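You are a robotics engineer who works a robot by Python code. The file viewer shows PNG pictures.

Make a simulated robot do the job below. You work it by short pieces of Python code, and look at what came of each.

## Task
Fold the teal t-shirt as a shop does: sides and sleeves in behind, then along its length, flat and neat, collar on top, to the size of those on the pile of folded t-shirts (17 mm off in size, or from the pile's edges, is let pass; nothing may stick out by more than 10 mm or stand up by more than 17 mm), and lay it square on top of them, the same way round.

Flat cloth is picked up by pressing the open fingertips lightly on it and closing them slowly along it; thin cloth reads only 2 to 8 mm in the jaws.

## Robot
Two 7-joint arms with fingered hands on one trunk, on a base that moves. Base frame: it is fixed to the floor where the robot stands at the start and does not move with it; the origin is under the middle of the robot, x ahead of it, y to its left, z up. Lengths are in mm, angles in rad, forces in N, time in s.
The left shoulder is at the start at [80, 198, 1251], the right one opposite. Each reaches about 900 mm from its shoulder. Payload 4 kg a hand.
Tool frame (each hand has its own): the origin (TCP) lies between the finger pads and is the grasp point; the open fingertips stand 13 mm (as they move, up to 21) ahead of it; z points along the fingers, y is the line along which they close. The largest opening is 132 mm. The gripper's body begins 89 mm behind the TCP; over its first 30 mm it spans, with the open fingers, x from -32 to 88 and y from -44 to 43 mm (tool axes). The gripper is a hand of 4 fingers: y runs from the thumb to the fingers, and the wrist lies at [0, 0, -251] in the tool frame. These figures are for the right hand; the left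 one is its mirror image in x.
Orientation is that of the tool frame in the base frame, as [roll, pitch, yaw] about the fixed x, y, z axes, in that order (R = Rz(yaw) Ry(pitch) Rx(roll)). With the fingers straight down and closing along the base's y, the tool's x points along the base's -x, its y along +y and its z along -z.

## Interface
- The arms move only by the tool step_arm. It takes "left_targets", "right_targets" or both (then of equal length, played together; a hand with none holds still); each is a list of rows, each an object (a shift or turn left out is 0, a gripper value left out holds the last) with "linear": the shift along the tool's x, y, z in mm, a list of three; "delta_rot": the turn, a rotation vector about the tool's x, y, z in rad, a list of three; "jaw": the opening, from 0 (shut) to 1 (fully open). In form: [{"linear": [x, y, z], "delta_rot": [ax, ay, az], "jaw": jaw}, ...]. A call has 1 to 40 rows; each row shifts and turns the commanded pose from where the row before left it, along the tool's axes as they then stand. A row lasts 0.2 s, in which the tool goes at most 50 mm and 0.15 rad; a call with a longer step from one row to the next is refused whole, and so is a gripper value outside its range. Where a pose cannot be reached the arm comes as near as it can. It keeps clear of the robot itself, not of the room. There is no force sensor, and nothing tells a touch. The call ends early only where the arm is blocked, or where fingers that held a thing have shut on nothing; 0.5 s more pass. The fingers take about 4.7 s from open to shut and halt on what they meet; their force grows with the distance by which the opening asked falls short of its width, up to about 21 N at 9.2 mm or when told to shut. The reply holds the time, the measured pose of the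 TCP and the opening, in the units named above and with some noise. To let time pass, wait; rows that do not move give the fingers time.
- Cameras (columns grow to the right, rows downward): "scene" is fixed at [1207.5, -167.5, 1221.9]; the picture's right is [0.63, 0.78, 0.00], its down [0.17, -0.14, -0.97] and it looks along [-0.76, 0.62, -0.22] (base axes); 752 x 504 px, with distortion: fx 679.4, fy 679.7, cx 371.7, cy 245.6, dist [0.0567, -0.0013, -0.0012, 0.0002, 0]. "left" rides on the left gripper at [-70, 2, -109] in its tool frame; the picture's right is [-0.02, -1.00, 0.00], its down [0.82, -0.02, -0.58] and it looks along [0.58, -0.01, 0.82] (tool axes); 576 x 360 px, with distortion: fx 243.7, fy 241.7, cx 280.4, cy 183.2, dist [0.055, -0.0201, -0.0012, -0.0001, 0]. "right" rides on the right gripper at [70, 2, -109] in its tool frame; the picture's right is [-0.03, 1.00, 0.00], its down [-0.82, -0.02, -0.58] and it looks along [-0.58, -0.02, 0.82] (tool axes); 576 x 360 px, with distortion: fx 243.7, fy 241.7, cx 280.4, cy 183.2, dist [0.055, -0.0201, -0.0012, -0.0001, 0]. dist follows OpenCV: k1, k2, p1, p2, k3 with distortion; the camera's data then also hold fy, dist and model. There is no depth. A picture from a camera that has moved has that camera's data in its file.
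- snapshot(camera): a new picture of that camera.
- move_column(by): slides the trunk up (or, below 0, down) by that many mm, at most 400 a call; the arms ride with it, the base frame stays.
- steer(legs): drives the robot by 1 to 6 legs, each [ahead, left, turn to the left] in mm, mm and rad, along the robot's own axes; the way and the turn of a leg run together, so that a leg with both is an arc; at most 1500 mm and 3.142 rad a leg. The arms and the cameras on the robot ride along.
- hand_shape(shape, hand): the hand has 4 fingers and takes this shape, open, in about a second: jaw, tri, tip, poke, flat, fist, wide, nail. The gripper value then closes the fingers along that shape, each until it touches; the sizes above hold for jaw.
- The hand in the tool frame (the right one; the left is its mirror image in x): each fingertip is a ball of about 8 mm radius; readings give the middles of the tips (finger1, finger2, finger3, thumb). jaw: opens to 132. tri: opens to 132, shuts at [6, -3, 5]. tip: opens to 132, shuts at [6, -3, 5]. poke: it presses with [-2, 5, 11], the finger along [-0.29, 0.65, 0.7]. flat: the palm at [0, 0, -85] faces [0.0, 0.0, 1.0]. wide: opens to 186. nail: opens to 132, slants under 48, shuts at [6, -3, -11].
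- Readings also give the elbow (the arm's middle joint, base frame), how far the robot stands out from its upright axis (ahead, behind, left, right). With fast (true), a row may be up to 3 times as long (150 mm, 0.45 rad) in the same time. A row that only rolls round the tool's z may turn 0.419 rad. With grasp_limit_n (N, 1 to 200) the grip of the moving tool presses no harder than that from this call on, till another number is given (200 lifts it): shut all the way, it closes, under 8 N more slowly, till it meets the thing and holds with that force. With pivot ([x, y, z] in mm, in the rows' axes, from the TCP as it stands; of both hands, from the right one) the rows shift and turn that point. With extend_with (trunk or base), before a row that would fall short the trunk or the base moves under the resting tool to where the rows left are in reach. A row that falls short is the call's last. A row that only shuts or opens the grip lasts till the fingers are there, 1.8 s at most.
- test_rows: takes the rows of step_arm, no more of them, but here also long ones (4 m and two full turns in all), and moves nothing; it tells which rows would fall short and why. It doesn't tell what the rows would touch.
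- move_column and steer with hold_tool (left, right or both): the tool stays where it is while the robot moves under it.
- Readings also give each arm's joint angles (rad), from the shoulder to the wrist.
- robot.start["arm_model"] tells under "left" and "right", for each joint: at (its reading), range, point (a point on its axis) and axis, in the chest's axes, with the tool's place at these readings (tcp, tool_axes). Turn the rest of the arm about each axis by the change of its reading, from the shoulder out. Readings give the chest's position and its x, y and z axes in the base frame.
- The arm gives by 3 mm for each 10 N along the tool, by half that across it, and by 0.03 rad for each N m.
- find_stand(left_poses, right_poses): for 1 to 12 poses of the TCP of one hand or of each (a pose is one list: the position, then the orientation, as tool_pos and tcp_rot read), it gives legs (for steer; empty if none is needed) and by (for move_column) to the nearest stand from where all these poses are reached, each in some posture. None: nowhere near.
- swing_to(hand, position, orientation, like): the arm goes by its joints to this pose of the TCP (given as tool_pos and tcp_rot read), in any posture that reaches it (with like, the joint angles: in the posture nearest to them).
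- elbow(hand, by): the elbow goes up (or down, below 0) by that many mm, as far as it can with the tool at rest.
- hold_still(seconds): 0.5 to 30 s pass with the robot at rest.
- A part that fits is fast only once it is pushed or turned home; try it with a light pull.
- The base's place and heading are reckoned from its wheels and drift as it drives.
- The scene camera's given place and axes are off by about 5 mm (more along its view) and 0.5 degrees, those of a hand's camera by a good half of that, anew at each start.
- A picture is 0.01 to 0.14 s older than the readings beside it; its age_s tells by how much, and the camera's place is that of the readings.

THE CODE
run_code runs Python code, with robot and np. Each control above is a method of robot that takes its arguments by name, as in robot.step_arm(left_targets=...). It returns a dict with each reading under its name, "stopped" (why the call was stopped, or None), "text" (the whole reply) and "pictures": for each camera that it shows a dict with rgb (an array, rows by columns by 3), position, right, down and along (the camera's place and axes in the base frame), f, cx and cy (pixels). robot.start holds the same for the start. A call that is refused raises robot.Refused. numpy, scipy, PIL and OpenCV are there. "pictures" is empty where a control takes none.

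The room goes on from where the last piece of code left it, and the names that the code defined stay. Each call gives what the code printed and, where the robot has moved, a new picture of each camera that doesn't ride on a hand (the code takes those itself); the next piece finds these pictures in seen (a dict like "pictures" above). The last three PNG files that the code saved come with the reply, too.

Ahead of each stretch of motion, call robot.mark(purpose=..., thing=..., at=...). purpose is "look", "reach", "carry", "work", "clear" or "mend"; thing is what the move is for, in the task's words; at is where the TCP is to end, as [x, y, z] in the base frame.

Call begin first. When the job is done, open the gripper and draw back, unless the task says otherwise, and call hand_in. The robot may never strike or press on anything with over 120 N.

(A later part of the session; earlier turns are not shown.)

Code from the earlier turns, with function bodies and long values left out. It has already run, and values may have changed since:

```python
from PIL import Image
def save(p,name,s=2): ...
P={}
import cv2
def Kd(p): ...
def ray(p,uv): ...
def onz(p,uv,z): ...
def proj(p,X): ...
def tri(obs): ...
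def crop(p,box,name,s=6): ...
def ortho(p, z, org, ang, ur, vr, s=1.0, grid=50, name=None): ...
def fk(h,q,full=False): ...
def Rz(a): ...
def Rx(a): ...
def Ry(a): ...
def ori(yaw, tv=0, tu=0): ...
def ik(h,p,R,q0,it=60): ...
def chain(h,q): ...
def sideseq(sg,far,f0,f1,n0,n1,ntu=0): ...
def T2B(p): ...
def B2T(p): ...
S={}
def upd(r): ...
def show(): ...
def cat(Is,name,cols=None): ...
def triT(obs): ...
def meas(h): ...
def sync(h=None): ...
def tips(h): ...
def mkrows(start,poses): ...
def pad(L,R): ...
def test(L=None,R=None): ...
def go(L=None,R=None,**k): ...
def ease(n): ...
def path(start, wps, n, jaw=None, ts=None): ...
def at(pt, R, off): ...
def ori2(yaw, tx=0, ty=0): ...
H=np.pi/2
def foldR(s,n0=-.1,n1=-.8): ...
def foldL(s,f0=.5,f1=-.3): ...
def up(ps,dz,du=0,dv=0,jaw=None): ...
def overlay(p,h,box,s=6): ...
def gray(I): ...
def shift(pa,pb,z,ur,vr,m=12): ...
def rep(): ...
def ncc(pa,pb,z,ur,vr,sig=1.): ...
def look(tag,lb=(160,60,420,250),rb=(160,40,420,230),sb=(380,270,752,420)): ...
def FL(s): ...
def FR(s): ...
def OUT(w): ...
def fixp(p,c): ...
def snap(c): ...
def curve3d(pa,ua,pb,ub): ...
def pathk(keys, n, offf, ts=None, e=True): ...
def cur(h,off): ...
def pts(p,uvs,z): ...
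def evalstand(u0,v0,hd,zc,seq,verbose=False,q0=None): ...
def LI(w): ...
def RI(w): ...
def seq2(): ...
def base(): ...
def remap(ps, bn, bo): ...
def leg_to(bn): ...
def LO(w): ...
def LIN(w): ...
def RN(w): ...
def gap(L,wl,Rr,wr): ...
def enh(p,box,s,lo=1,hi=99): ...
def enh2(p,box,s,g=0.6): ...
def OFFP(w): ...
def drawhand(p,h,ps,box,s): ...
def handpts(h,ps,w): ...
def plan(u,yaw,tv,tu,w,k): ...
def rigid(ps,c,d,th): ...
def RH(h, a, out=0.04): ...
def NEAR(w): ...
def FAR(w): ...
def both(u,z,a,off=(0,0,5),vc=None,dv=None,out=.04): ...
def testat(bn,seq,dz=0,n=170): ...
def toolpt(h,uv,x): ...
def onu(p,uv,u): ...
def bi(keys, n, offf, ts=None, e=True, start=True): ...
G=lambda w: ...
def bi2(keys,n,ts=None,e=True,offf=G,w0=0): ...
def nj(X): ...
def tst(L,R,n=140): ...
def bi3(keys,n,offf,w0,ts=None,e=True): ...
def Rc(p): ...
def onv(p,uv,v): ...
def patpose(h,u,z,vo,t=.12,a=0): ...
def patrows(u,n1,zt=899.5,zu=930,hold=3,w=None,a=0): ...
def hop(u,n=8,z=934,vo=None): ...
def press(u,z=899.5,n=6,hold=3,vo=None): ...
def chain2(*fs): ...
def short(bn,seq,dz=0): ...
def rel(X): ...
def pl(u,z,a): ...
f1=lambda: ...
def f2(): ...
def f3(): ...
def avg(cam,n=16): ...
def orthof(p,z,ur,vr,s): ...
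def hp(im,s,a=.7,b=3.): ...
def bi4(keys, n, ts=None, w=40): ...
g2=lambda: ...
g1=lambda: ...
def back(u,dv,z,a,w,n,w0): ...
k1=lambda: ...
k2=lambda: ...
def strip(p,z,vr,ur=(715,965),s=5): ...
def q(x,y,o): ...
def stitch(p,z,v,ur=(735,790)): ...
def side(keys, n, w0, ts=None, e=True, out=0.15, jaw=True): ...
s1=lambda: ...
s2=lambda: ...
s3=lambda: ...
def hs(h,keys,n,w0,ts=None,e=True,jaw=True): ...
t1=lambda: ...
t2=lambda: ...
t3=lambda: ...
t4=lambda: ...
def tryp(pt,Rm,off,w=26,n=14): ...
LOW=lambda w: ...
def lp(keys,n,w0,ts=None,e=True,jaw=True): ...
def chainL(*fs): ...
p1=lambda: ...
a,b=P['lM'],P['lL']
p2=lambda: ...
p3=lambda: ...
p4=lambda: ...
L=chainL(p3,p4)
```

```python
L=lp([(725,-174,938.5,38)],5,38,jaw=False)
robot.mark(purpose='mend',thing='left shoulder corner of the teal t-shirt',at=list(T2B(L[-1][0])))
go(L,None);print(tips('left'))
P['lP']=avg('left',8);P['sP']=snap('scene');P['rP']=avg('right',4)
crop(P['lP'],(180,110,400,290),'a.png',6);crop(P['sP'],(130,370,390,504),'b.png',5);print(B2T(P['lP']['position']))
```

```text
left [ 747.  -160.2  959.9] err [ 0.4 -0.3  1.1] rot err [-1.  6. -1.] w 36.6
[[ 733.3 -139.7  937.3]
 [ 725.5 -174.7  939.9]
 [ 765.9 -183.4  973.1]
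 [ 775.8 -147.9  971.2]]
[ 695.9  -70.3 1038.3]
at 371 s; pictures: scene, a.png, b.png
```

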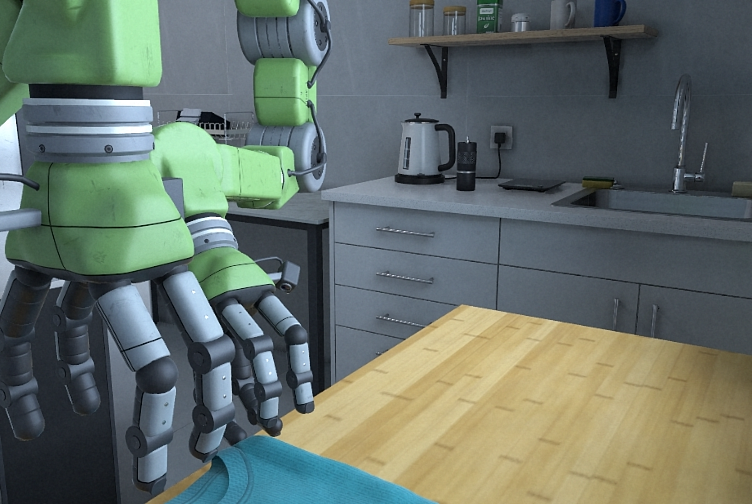

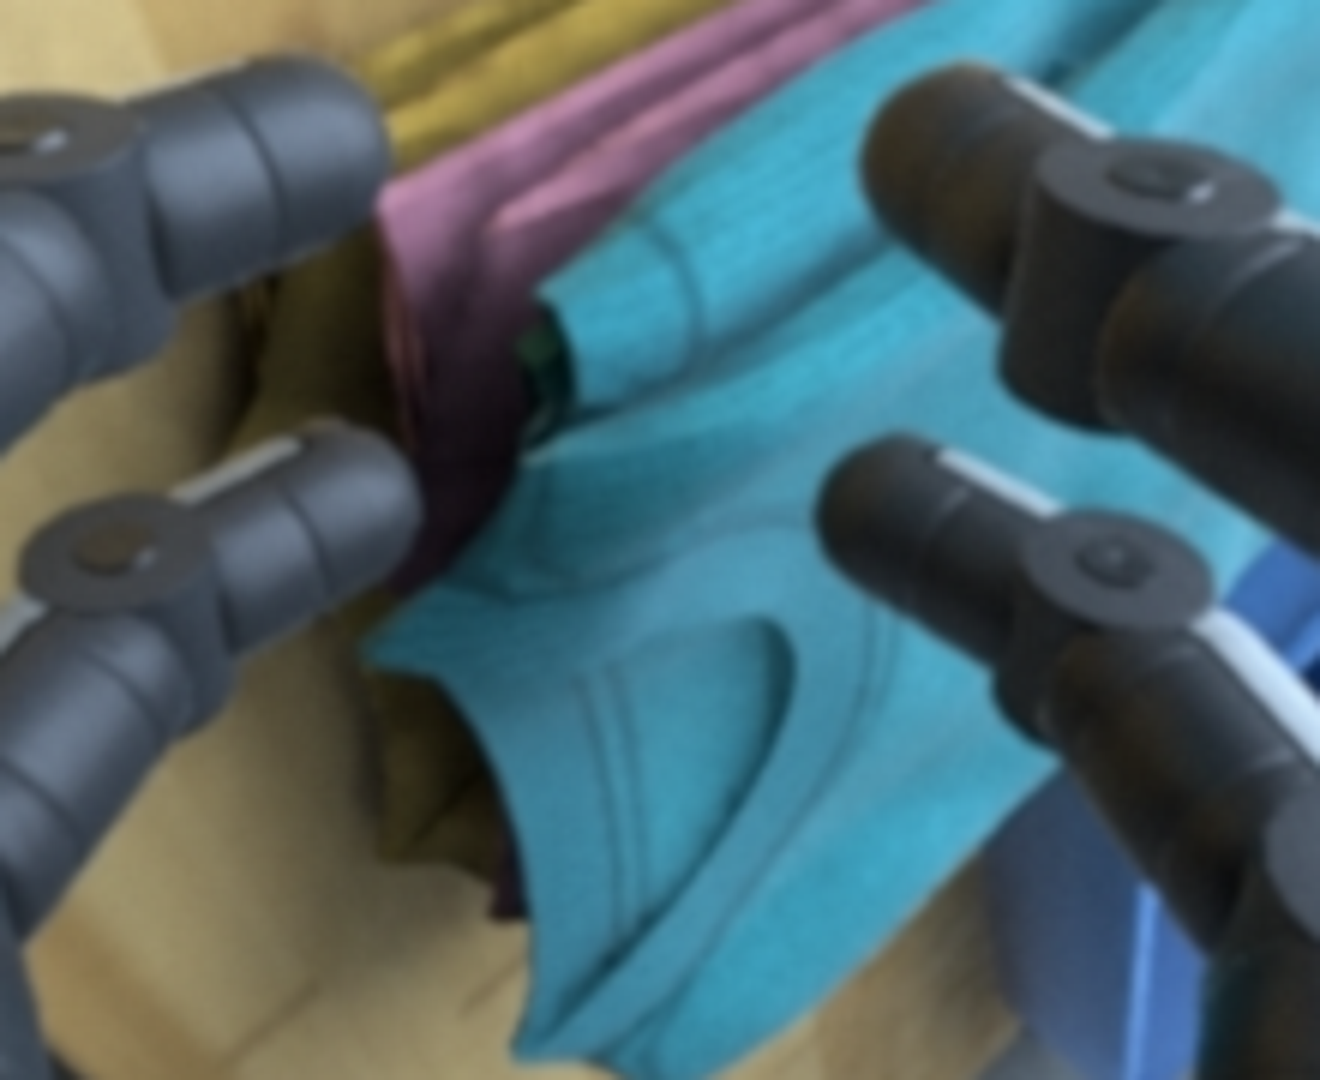

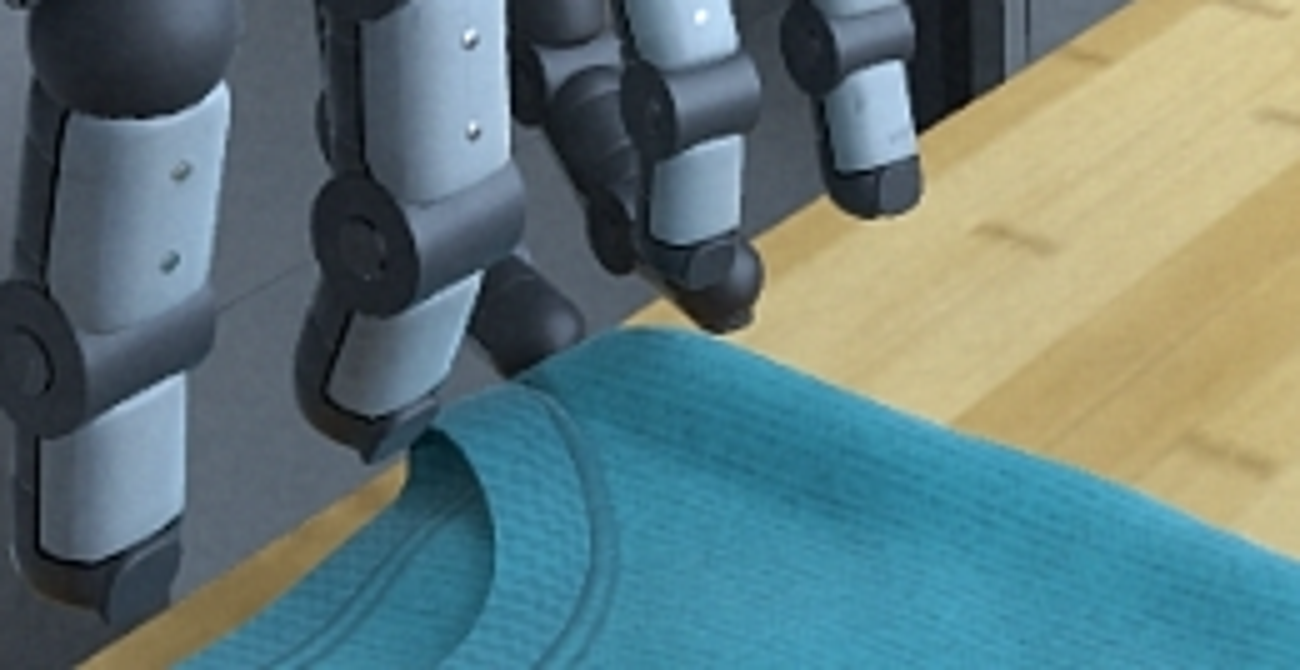

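```python
P['rP']=avg('right',12)
cat([Image.fromarray(P[k]['rgb']).crop((290,195,360,255)).resize((700,600),Image.BICUBIC) for k in('rL','rP')],'a.png')
a=P['lP']
for n,x in[('corner',(525,462)),('seam end',(445,582)),('tip',(362,652)),('hem low',(537,292)),('hem mid',(570,350)),('hem top',(572,412)),('stitch out',(640,222)),('pink lower corner',(382,205)),('pink upper corner',(492,226))]:
    uv=(180+x[0]/6,110+x[1]/6);print(n,[(z,np.round(pts(a,[uv],z)[0],1).tolist()) for z in((935,940,945,950) if 'pink' not in n else(910,915,920,925))])
print('tip',triT([(a,(240.3,218.7)),(P['sP'],(130+413/5,370+440/5))]))
print('seam',triT([(a,(254.2,207)),(P['sP'],(130+515/5,370+381/5))]))
```

```text
corner [(935, [749.5, -192.9]), (940, [746.9, -187.0]), (945, [744.3, -181.1]), (950, [741.7, -175.1])]
seam end [(935, [735.4, -202.6]), (940, [733.5, -196.2]), (945, [731.6, -189.8]), (950, [729.7, -183.4])]
tip [(935, [723.1, -204.2]), (940, [721.8, -197.7]), (945, [720.5, -191.2]), (950, [719.2, -184.7])]
hem low [(935, [756.0, -171.0]), (940, [753.1, -166.1]), (945, [750.2, -161.2]), (950, [747.3, -156.3])]
hem mid [(935, [758.5, -181.4]), (940, [755.5, -176.0]), (945, [752.5, -170.6]), (950, [749.4, -165.2])]
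hem top [(935, [757.1, -190.4]), (940, [754.1, -184.5]), (945, [751.1, -178.7]), (950, [748.2, -172.9])]
stitch out [(935, [770.6, -170.5]), (940, [767.0, -165.6]), (945, [763.4, -160.8]), (950, [759.8, -155.9])]
pink lower corner [(910, [752.9, -170.2]), (915, [750.7, -166.3]), (920, [748.5, -162.4]), (925, [746.3, -158.5])]
pink upper corner [(910, [766.3, -181.5]), (915, [763.5, -177.2]), (920, [760.8, -172.9]), (925, [758.1, -168.5])]
tip (array([ 721.1, -205.9,  935.7]), [2.6, 2.6])
seam (array([ 731. , -193.7,  943.3]), [1.9, 1.9])
at 371 s; pictures: a.png
```

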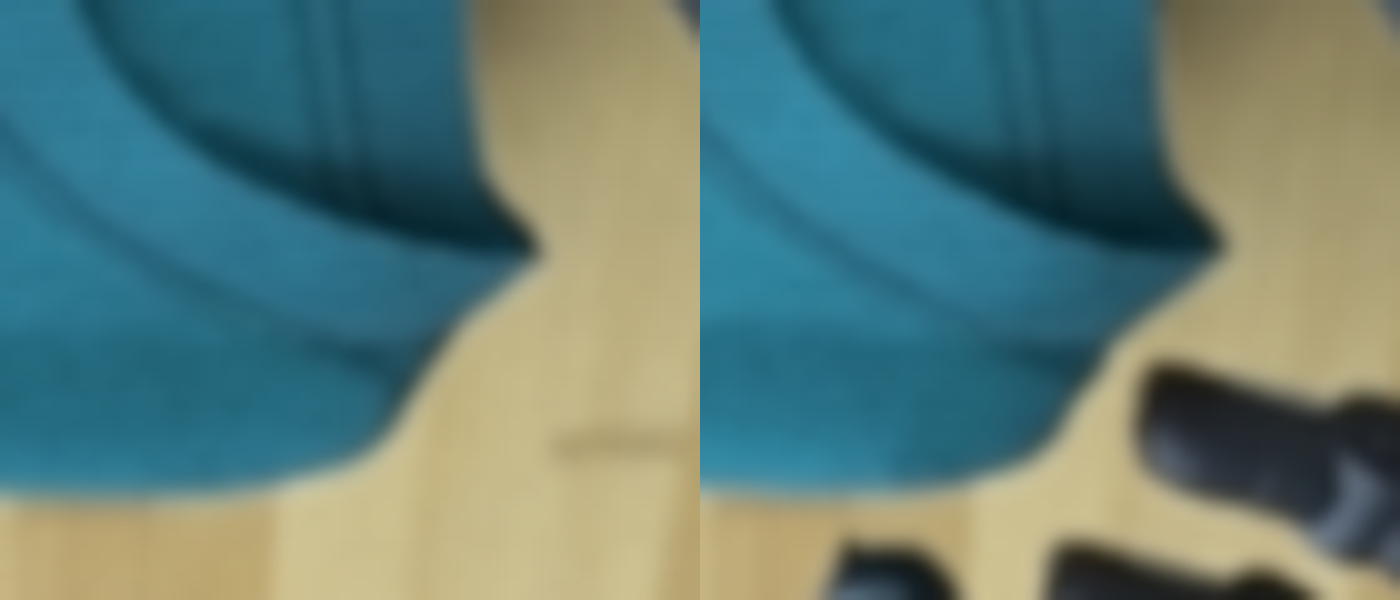

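```python
L=lp([(729,-176,933,38),(741.5,-182.5,932.8,38),(742.5,-183,941,38)],10,38,[0,.25,.65,1],jaw=False)
robot.mark(purpose='reach',thing='left shoulder corner of the teal t-shirt',at=list(T2B(L[-1][0])))
go(L,None);print(tips('left'))
P['lQ']=avg('left',8);P['sQ']=snap('scene');P['rQ']=avg('right',8)
crop(P['lQ'],(180,110,400,290),'a.png',6);crop(P['sQ'],(130,370,390,504),'b.png',5)
cat([Image.fromarray(P[k]['rgb']).crop((290,195,360,255)).resize((700,600),Image.BICUBIC) for k in('rP','rQ')],'c.png')
```

```text
left [ 764.1 -169.1  961.7] err [ 0.  -0.2  0.4] rot err [-1.  6. -1.] w 36.6
[[ 750.4 -148.6  939.1]
 [ 742.6 -183.6  941.7]
 [ 783.  -192.3  974.9]
 [ 792.9 -156.9  973. ]]
at 374 s; pictures: scene, a.png, b.png, c.png
```

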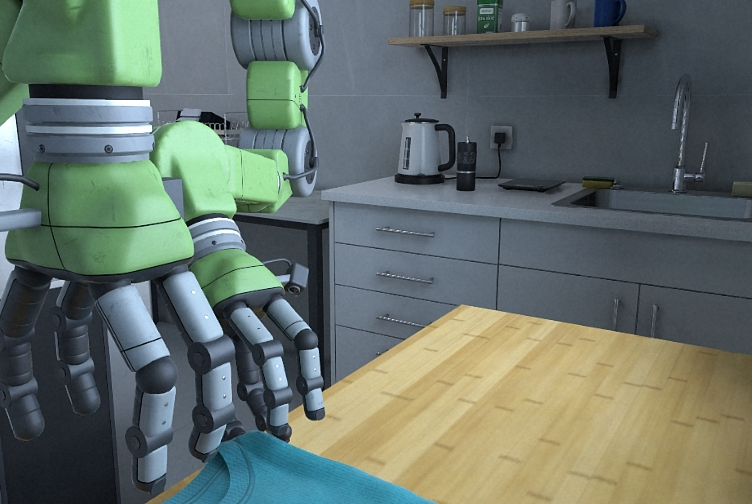

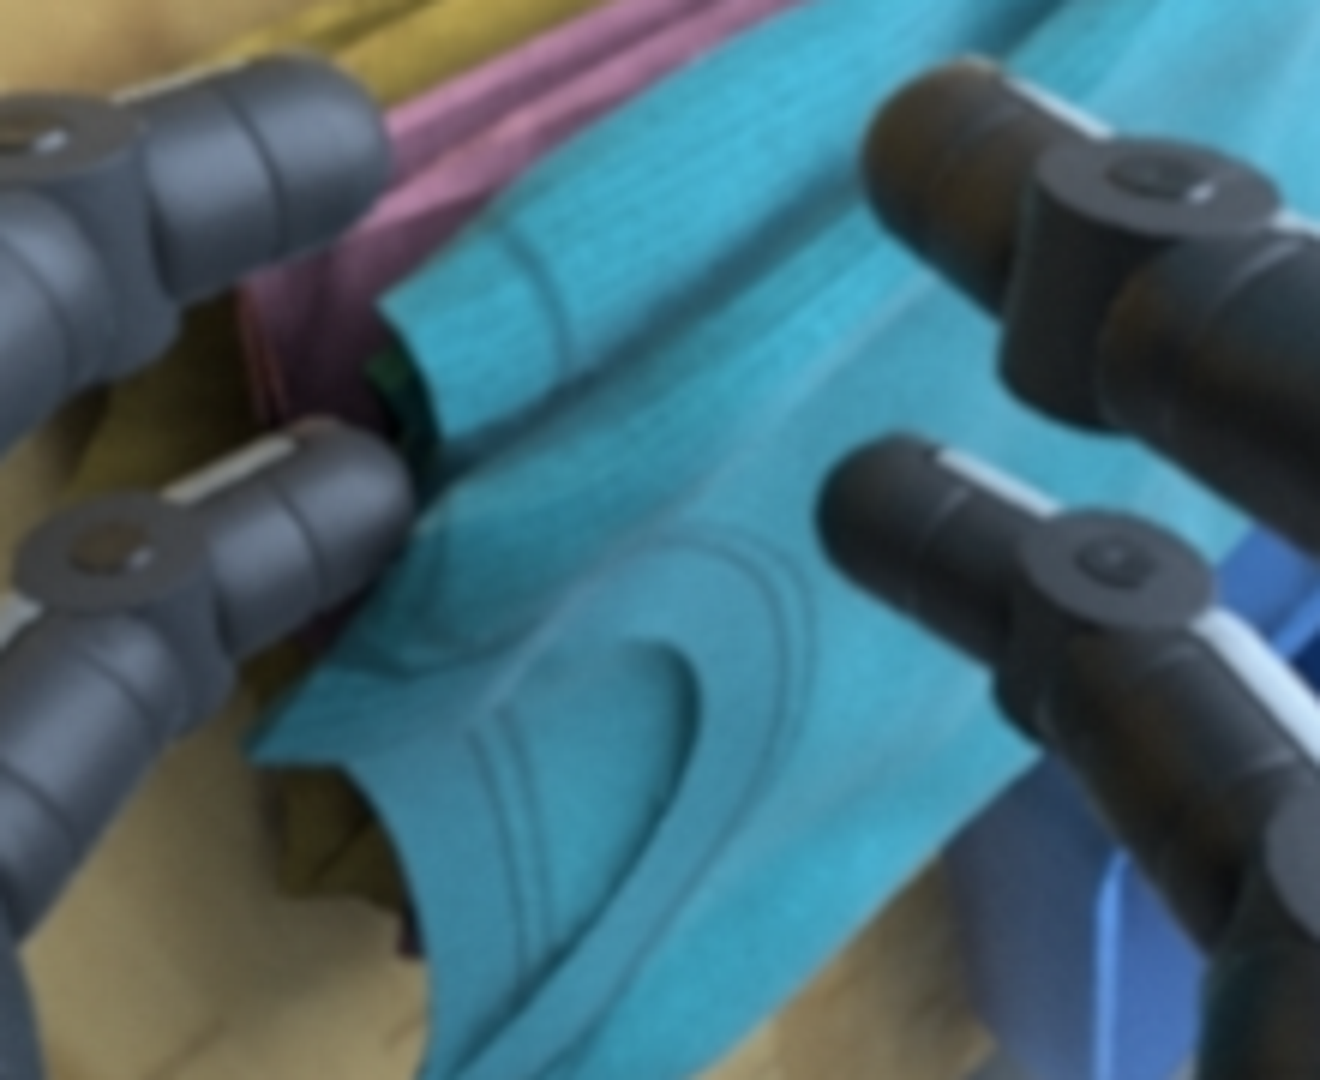

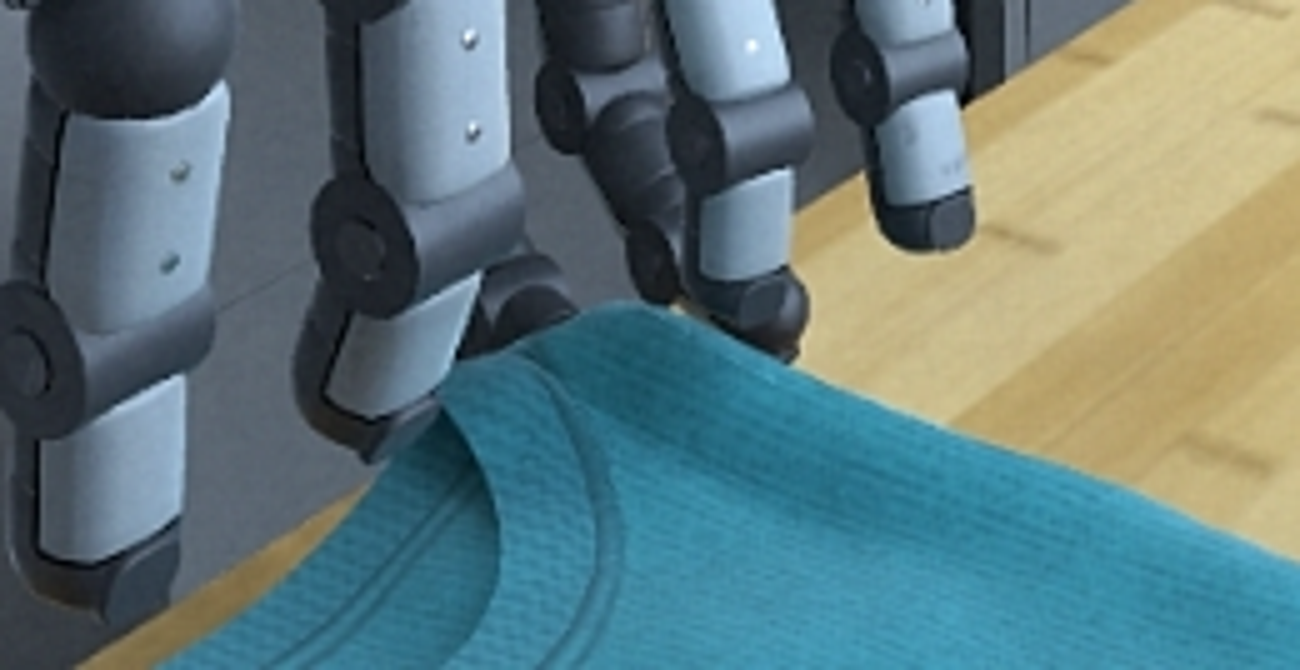

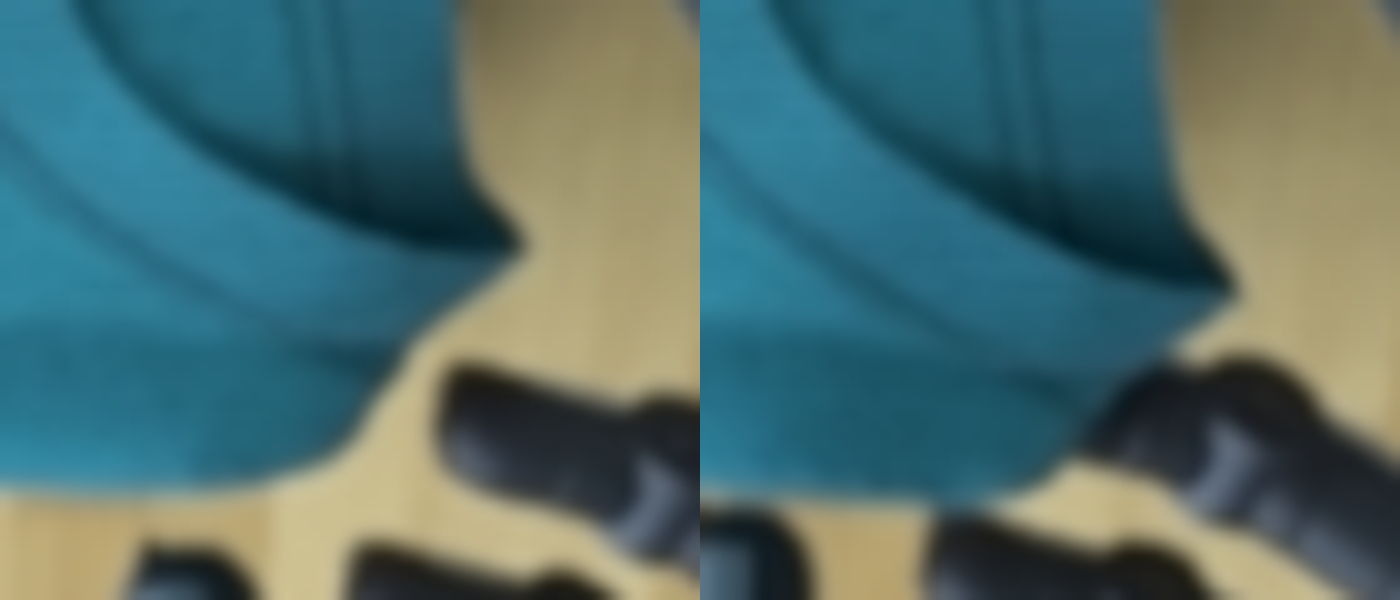

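```python
d=np.abs(P['rQ']['f32']-P['rL']['f32']*P['rQ']['f32'].mean()/P['rL']['f32'].mean()).sum(2)
m=(P['rL']['f32'][80:110,120:335]);print('change along the pile\'s right edge',np.percentile(d[85:105,120:335],99).round(1))
L=lp([(741,-182.5,931,38),(740.5,-191,930.5,38),(741,-190.5,943,38)],11,38,[0,.33,.63,1],jaw=False)
go(L,None);print(tips('left'))
P['lR']=avg('left',8);P['sR']=snap('scene');P['rR']=avg('right',8)
crop(P['lR'],(180,110,400,290),'a.png',6);crop(P['sR'],(130,370,390,504),'b.png',5)
cat([Image.fromarray(P[k]['rgb']).crop((230,80,380,255)).resize((750,875),Image.BICUBIC) for k in('rP','rR')],'c.png')
```

```text
change along the pile's right edge 94.6
left [ 762.5 -176.8  963.8] err [-0.1 -0.4  0.5] rot err [-1.  6. -1.] w 36.6
[[ 748.8 -156.3  941.2]
 [ 742.7 -190.   942.6]
 [ 781.4 -200.   977. ]
 [ 791.2 -164.5  975.1]]
at 376 s; pictures: scene, a.png, b.png, c.png
```

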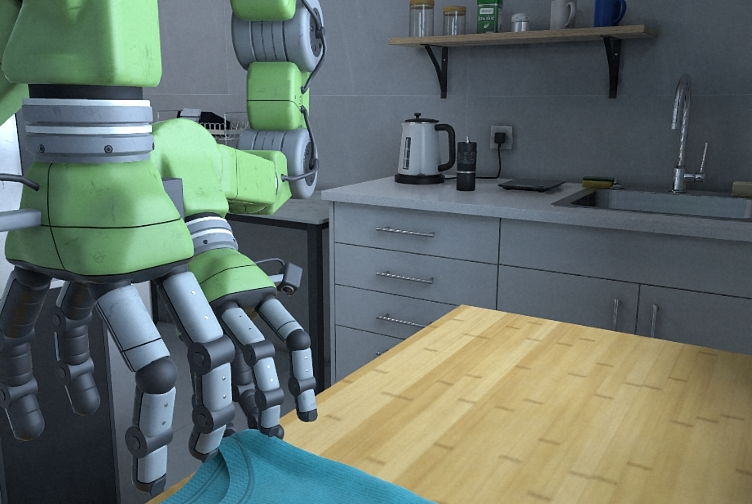

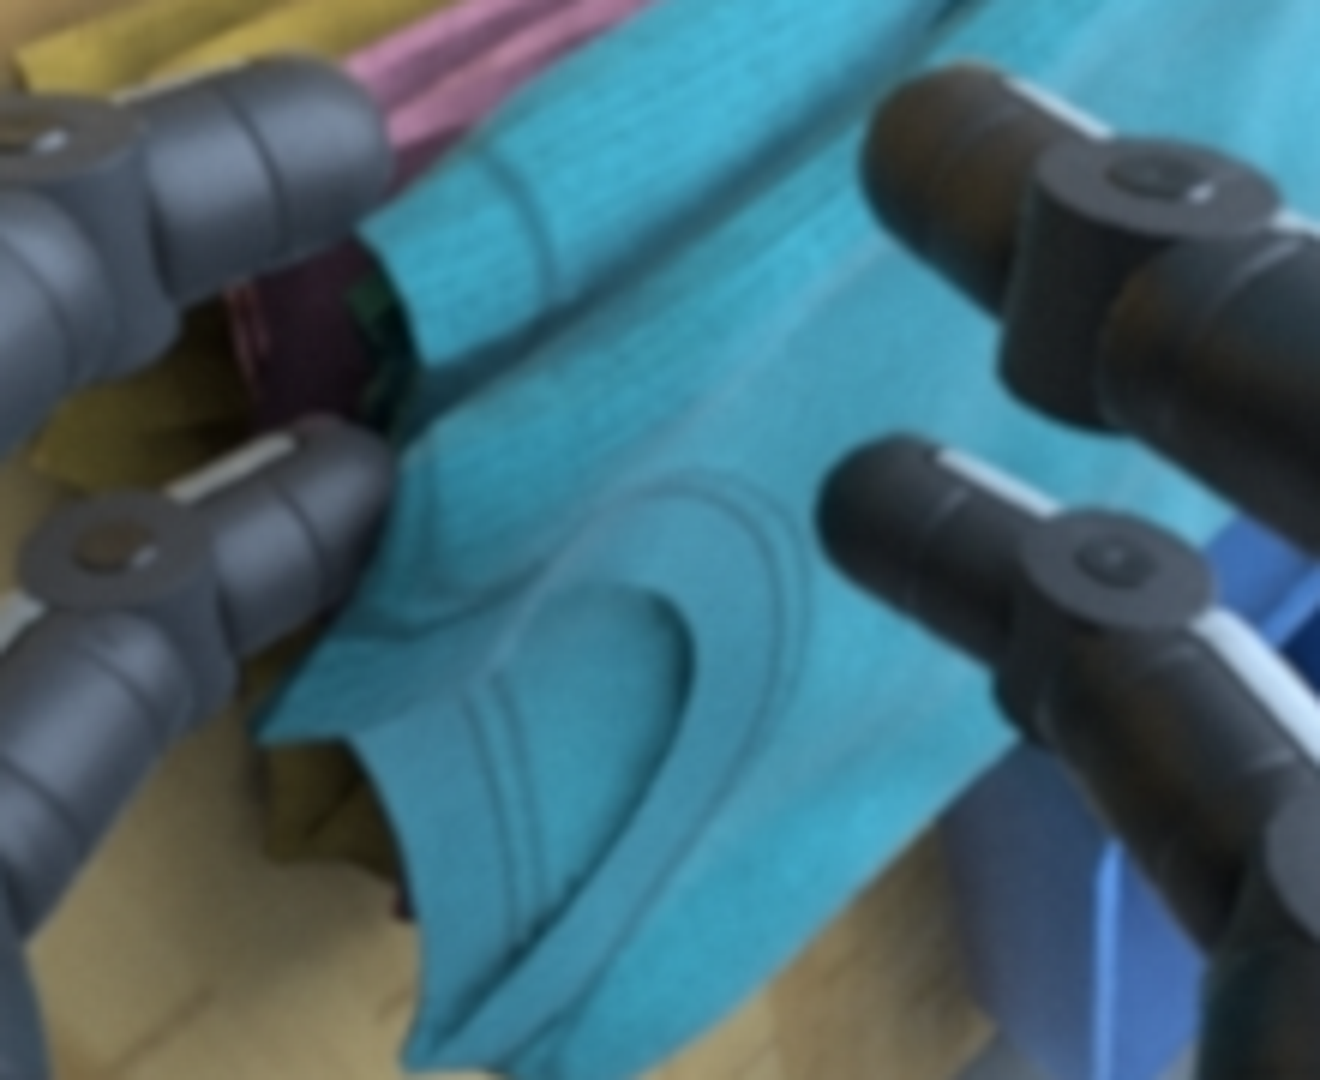

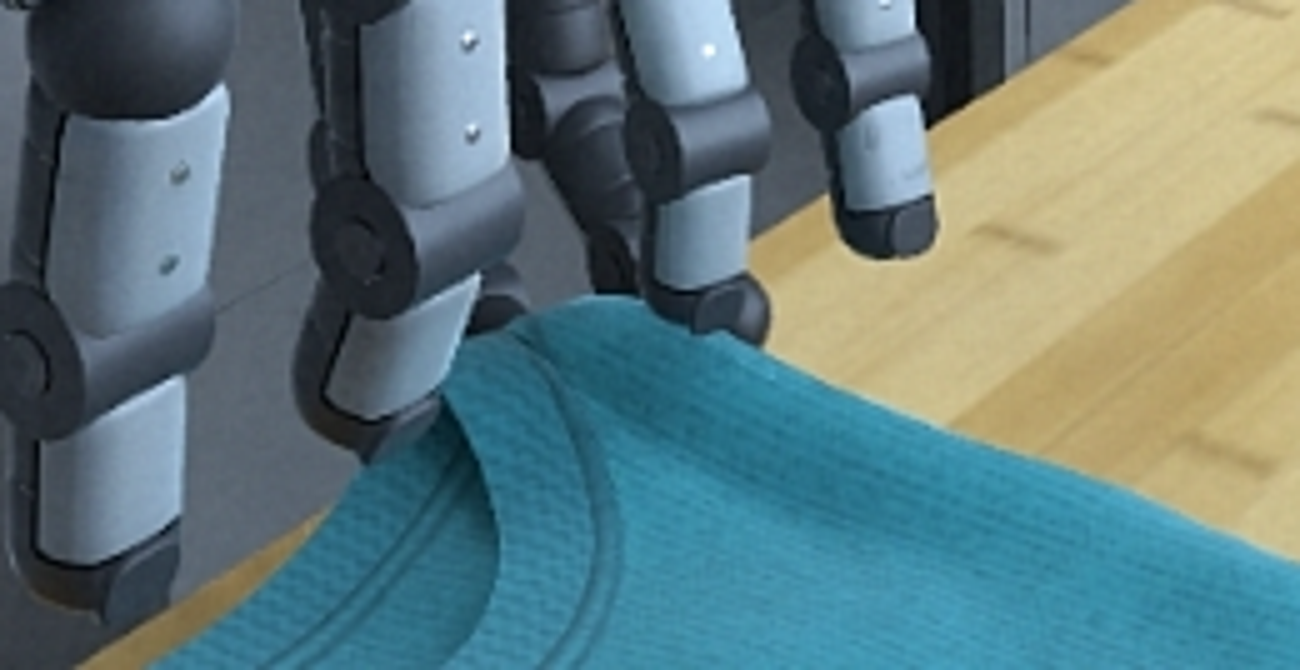

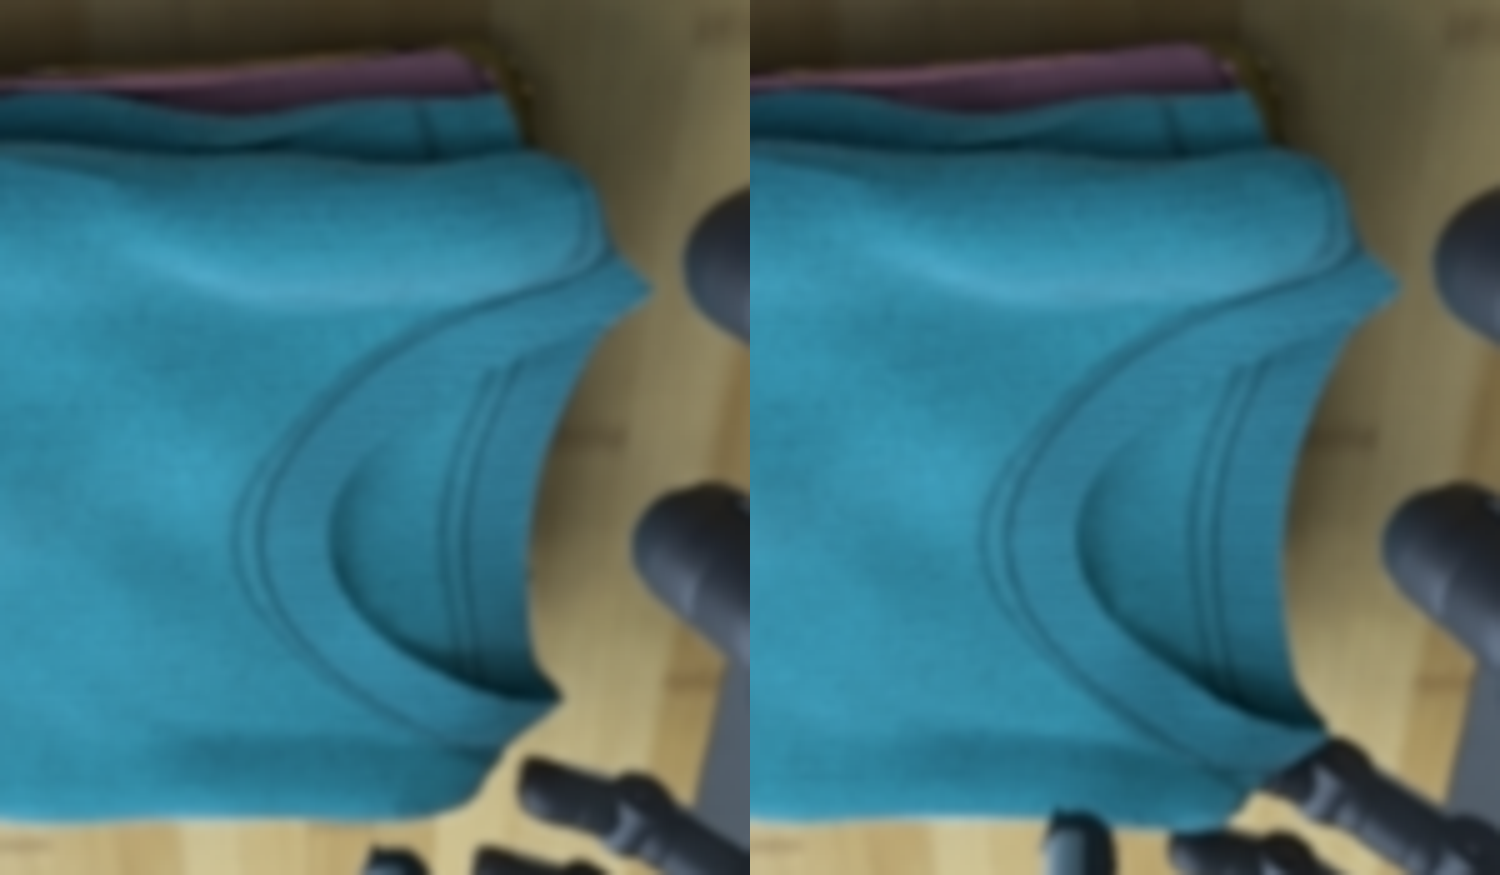

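```python
RP2=Rz(-.25)@ori(-3*H,.05,-.93)
L=lp([(742.3,-190.5,946,20,RP2),(743,-190.5,947,0,RP2)],9,38,[0,.48,1],e=False);L+=[L[-1]]*3
if tst(L,None):
    robot.mark(purpose='reach',thing='left shoulder corner of the teal t-shirt',at=list(T2B(L[-1][0])))
    go(L,None,grasp_limit_n=8);print(S['left_fingertips'],tips('left'))
    P['lS']=avg('left',6);P['sS']=snap('scene');P['rS']=avg('right',8)
    crop(P['lS'],(180,110,400,290),'a.png',6);crop(P['sS'],(130,370,390,504),'b.png',5)
    cat([Image.fromarray(P[k]['rgb']).crop((230,80,380,255)).resize((750,875),Image.BICUBIC) for k in('rR','rS')],'c.png')
```

```text
every row is in reach
left [ 748.7 -173.6  956.2] err [ 0.3 -0.8  0.7] rot err [-2.  2.  3.] w 0.0
[[-18.0, 6.7, 7.4], [18.0, 8.5, 6.9], [17.7, -8.5, 6.7], [-18.0, -2.9, 7.1]] [[ 754.8 -157.1  945.5]
 [ 744.5 -191.7  946.2]
 [ 754.5 -193.2  959.9]
 [ 760.2 -158.1  953.3]]
at 387 s; pictures: scene, a.png, b.png, c.png
```

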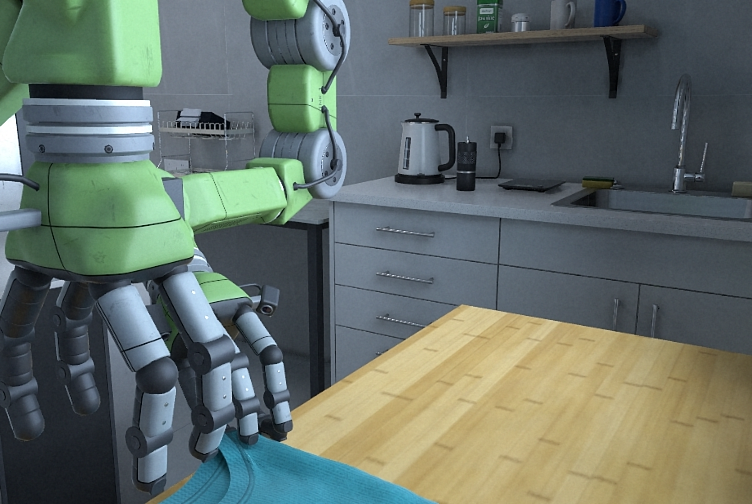

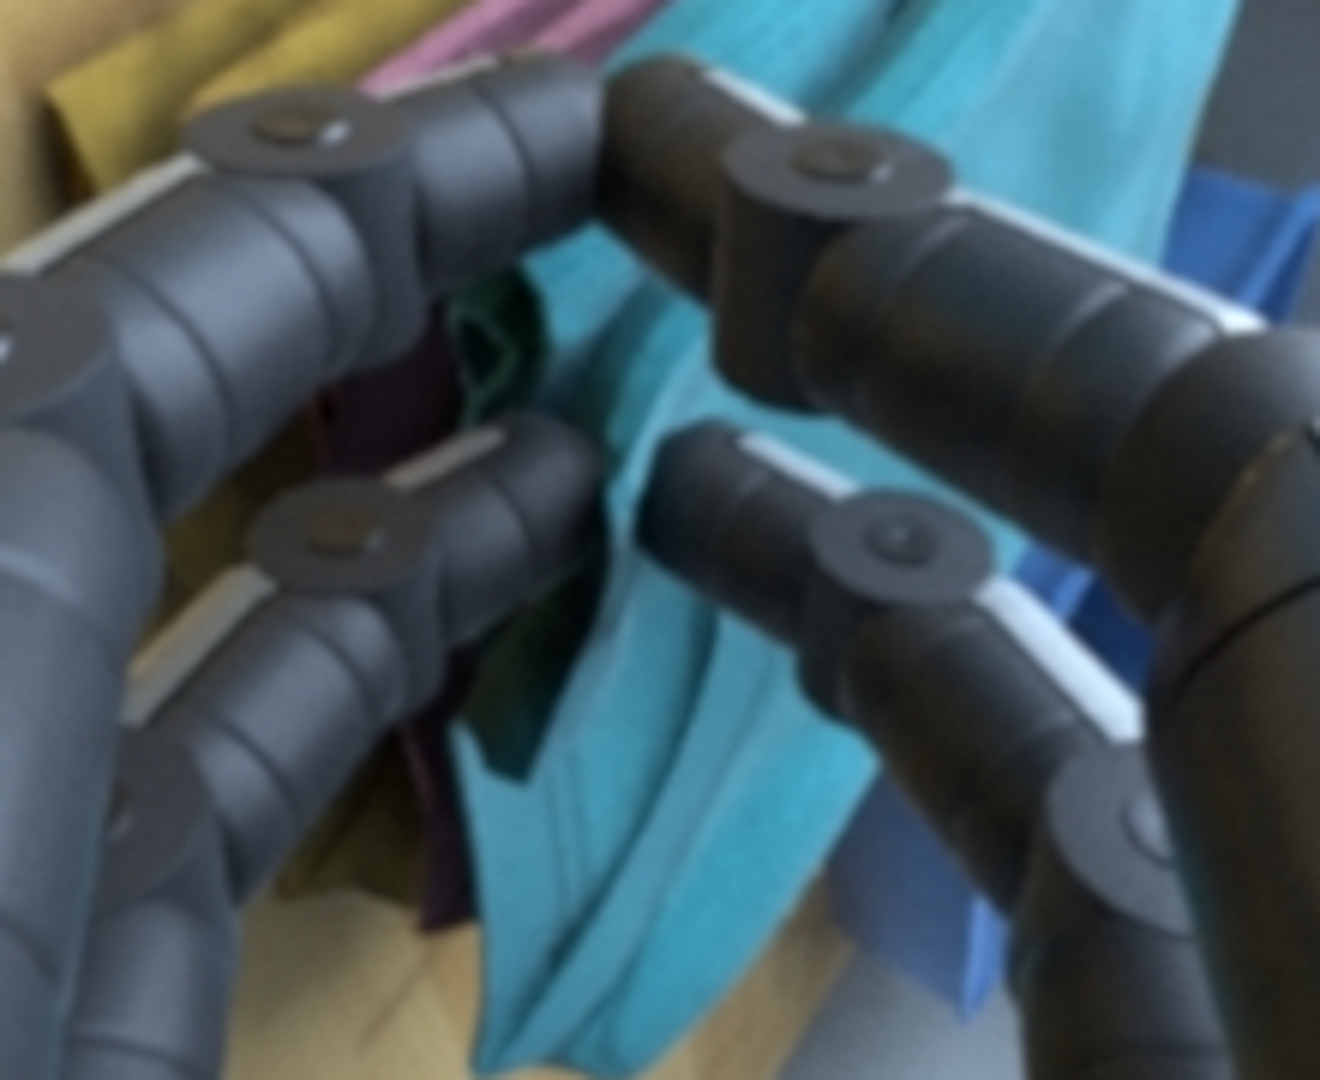

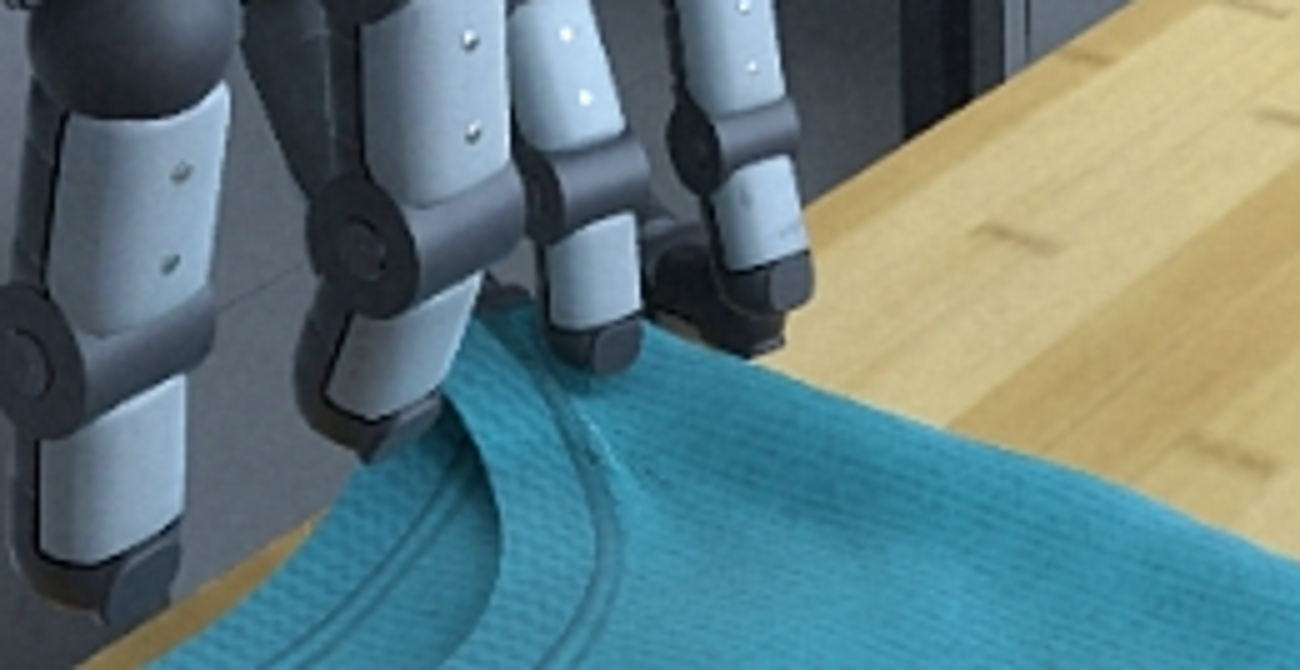

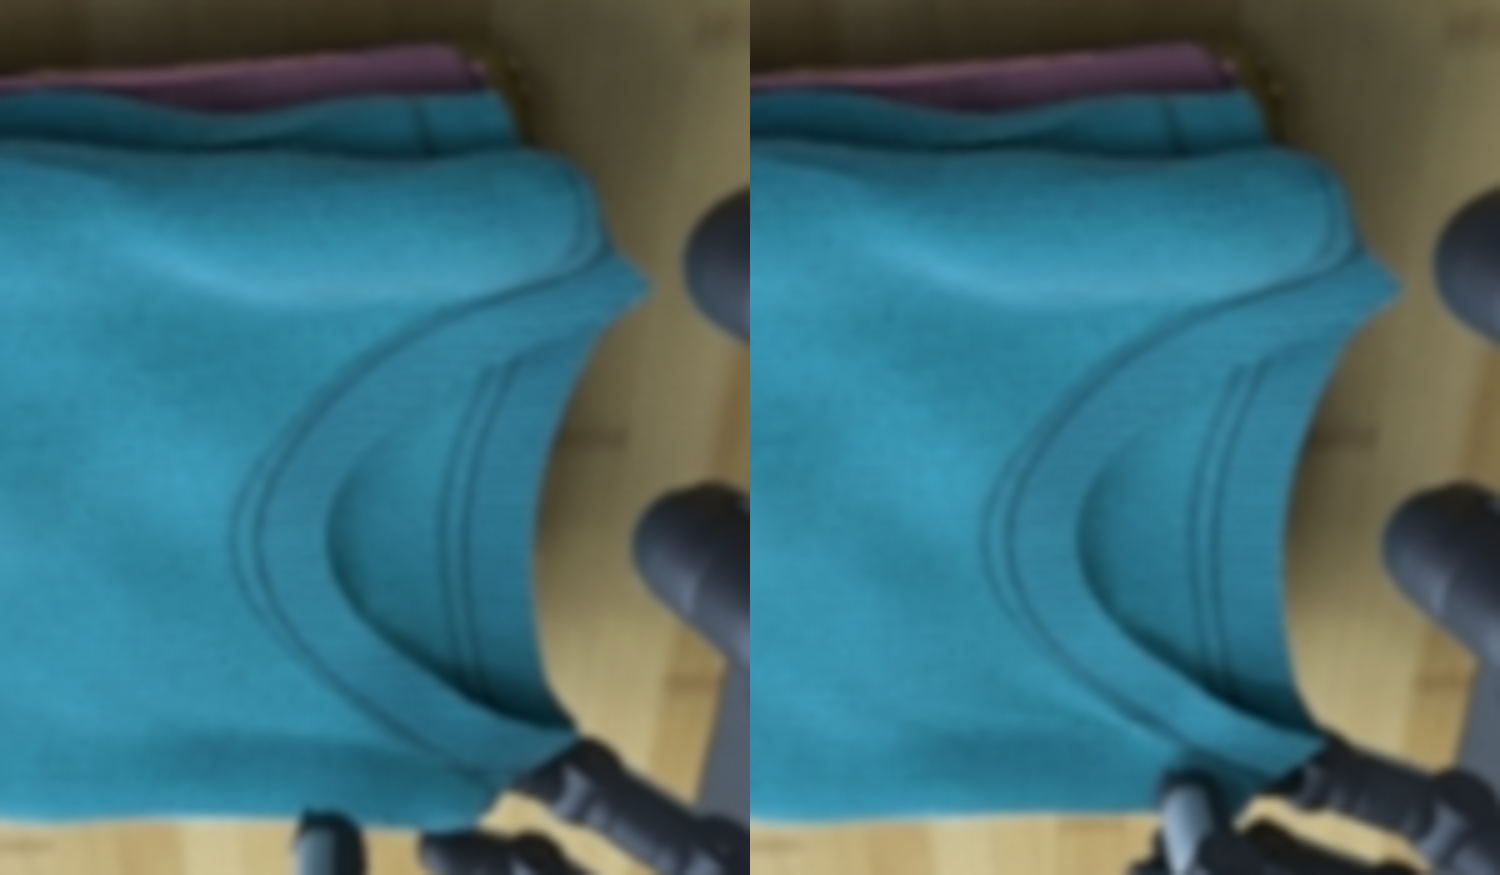

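```python
def shift(p0,p1,box,z):
    g0=cv2.resize(p0['f32'].sum(2),None,fx=8,fy=8,interpolation=cv2.INTER_CUBIC);g1=cv2.resize(p1['f32'].sum(2),None,fx=8,fy=8,interpolation=cv2.INTER_CUBIC)
    x0,y0,x1,y1=[8*k for k in box];m=80
    r=cv2.matchTemplate(g1[y0-m:y1+m,x0-m:x1+m],g0[y0:y1,x0:x1],cv2.TM_CCOEFF_NORMED);_,q,_,loc=cv2.minMaxLoc(r)
    c=((box[0]+box[2])/2,(box[1]+box[3])/2);d=((loc[0]-m)/8,(loc[1]-m)/8)
    a=pts(p0,[c],z)[0];b=pts(p1,[(c[0]+d[0],c[1]+d[1])],z)[0];return np.round(a).tolist(),np.round(b-a,1).tolist(),round(q,2)
def track(k0,k1):
    for n,box,z in[('right tip',(348,128,364,146),940),('right shoulder',(339,112,355,126),947),('collar front',(272,165,305,205),943),('back collar',(312,165,342,200),943),('pink corner',(310,84,330,96),920),('hem corner',(308,97,336,106),930)]:
        print(n,shift(P[k0],P[k1],box,z))
L=nj(lp([(743,-181.5,948,0,RP2)],5,0))
robot.mark(purpose='work',thing='draw the top half of the teal t-shirt square over its lower half',at=list(T2B(L[-1][0])))
go(L,None);print(S['left_fingertips'],tips('left'))
P['lT']=avg('left',6);P['sT']=snap('scene');P['rT']=avg('right',8);track('rS','rT')
crop(P['lT'],(160,40,440,290),'a.png',5);crop(P['sT'],(130,370,390,504),'b.png',5)
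cat([Image.fromarray(P[k]['rgb']).crop((200,80,380,255)).resize((900,875),Image.BICUBIC) for k in('rS','rT')],'c.png')
```

```text
left [ 748.4 -164.4  957.6] err [ 0.1 -0.6  1.1] rot err [-2.  2.  3.] w 0.0
[[-18.0, 8.2, 6.8], [18.0, 8.5, 6.9], [17.7, -8.5, 6.7], [-18.6, -3.7, 6.0]] [[ 753.2 -147.6  946. ]
 [ 744.3 -182.5  947.6]
 [ 754.3 -184.   961.3]
 [ 759.8 -148.1  956. ]]
right tip ([724.0, -312.0], [-0.2, 3.9], 0.95)
right shoulder ([736.0, -332.0], [0.9, 0.8], 0.98)
collar front ([786.0, -262.0], [-0.6, 7.3], 0.83)
back collar ([747.0, -264.0], [-1.3, 5.1], 0.92)
pink corner ([757.0, -350.0], [-0.1, 0.1], 1.0)
hem corner ([756.0, -342.0], [-0.3, 0.8], 0.98)
at 396 s; pictures: scene, a.png, b.png, c.png
```

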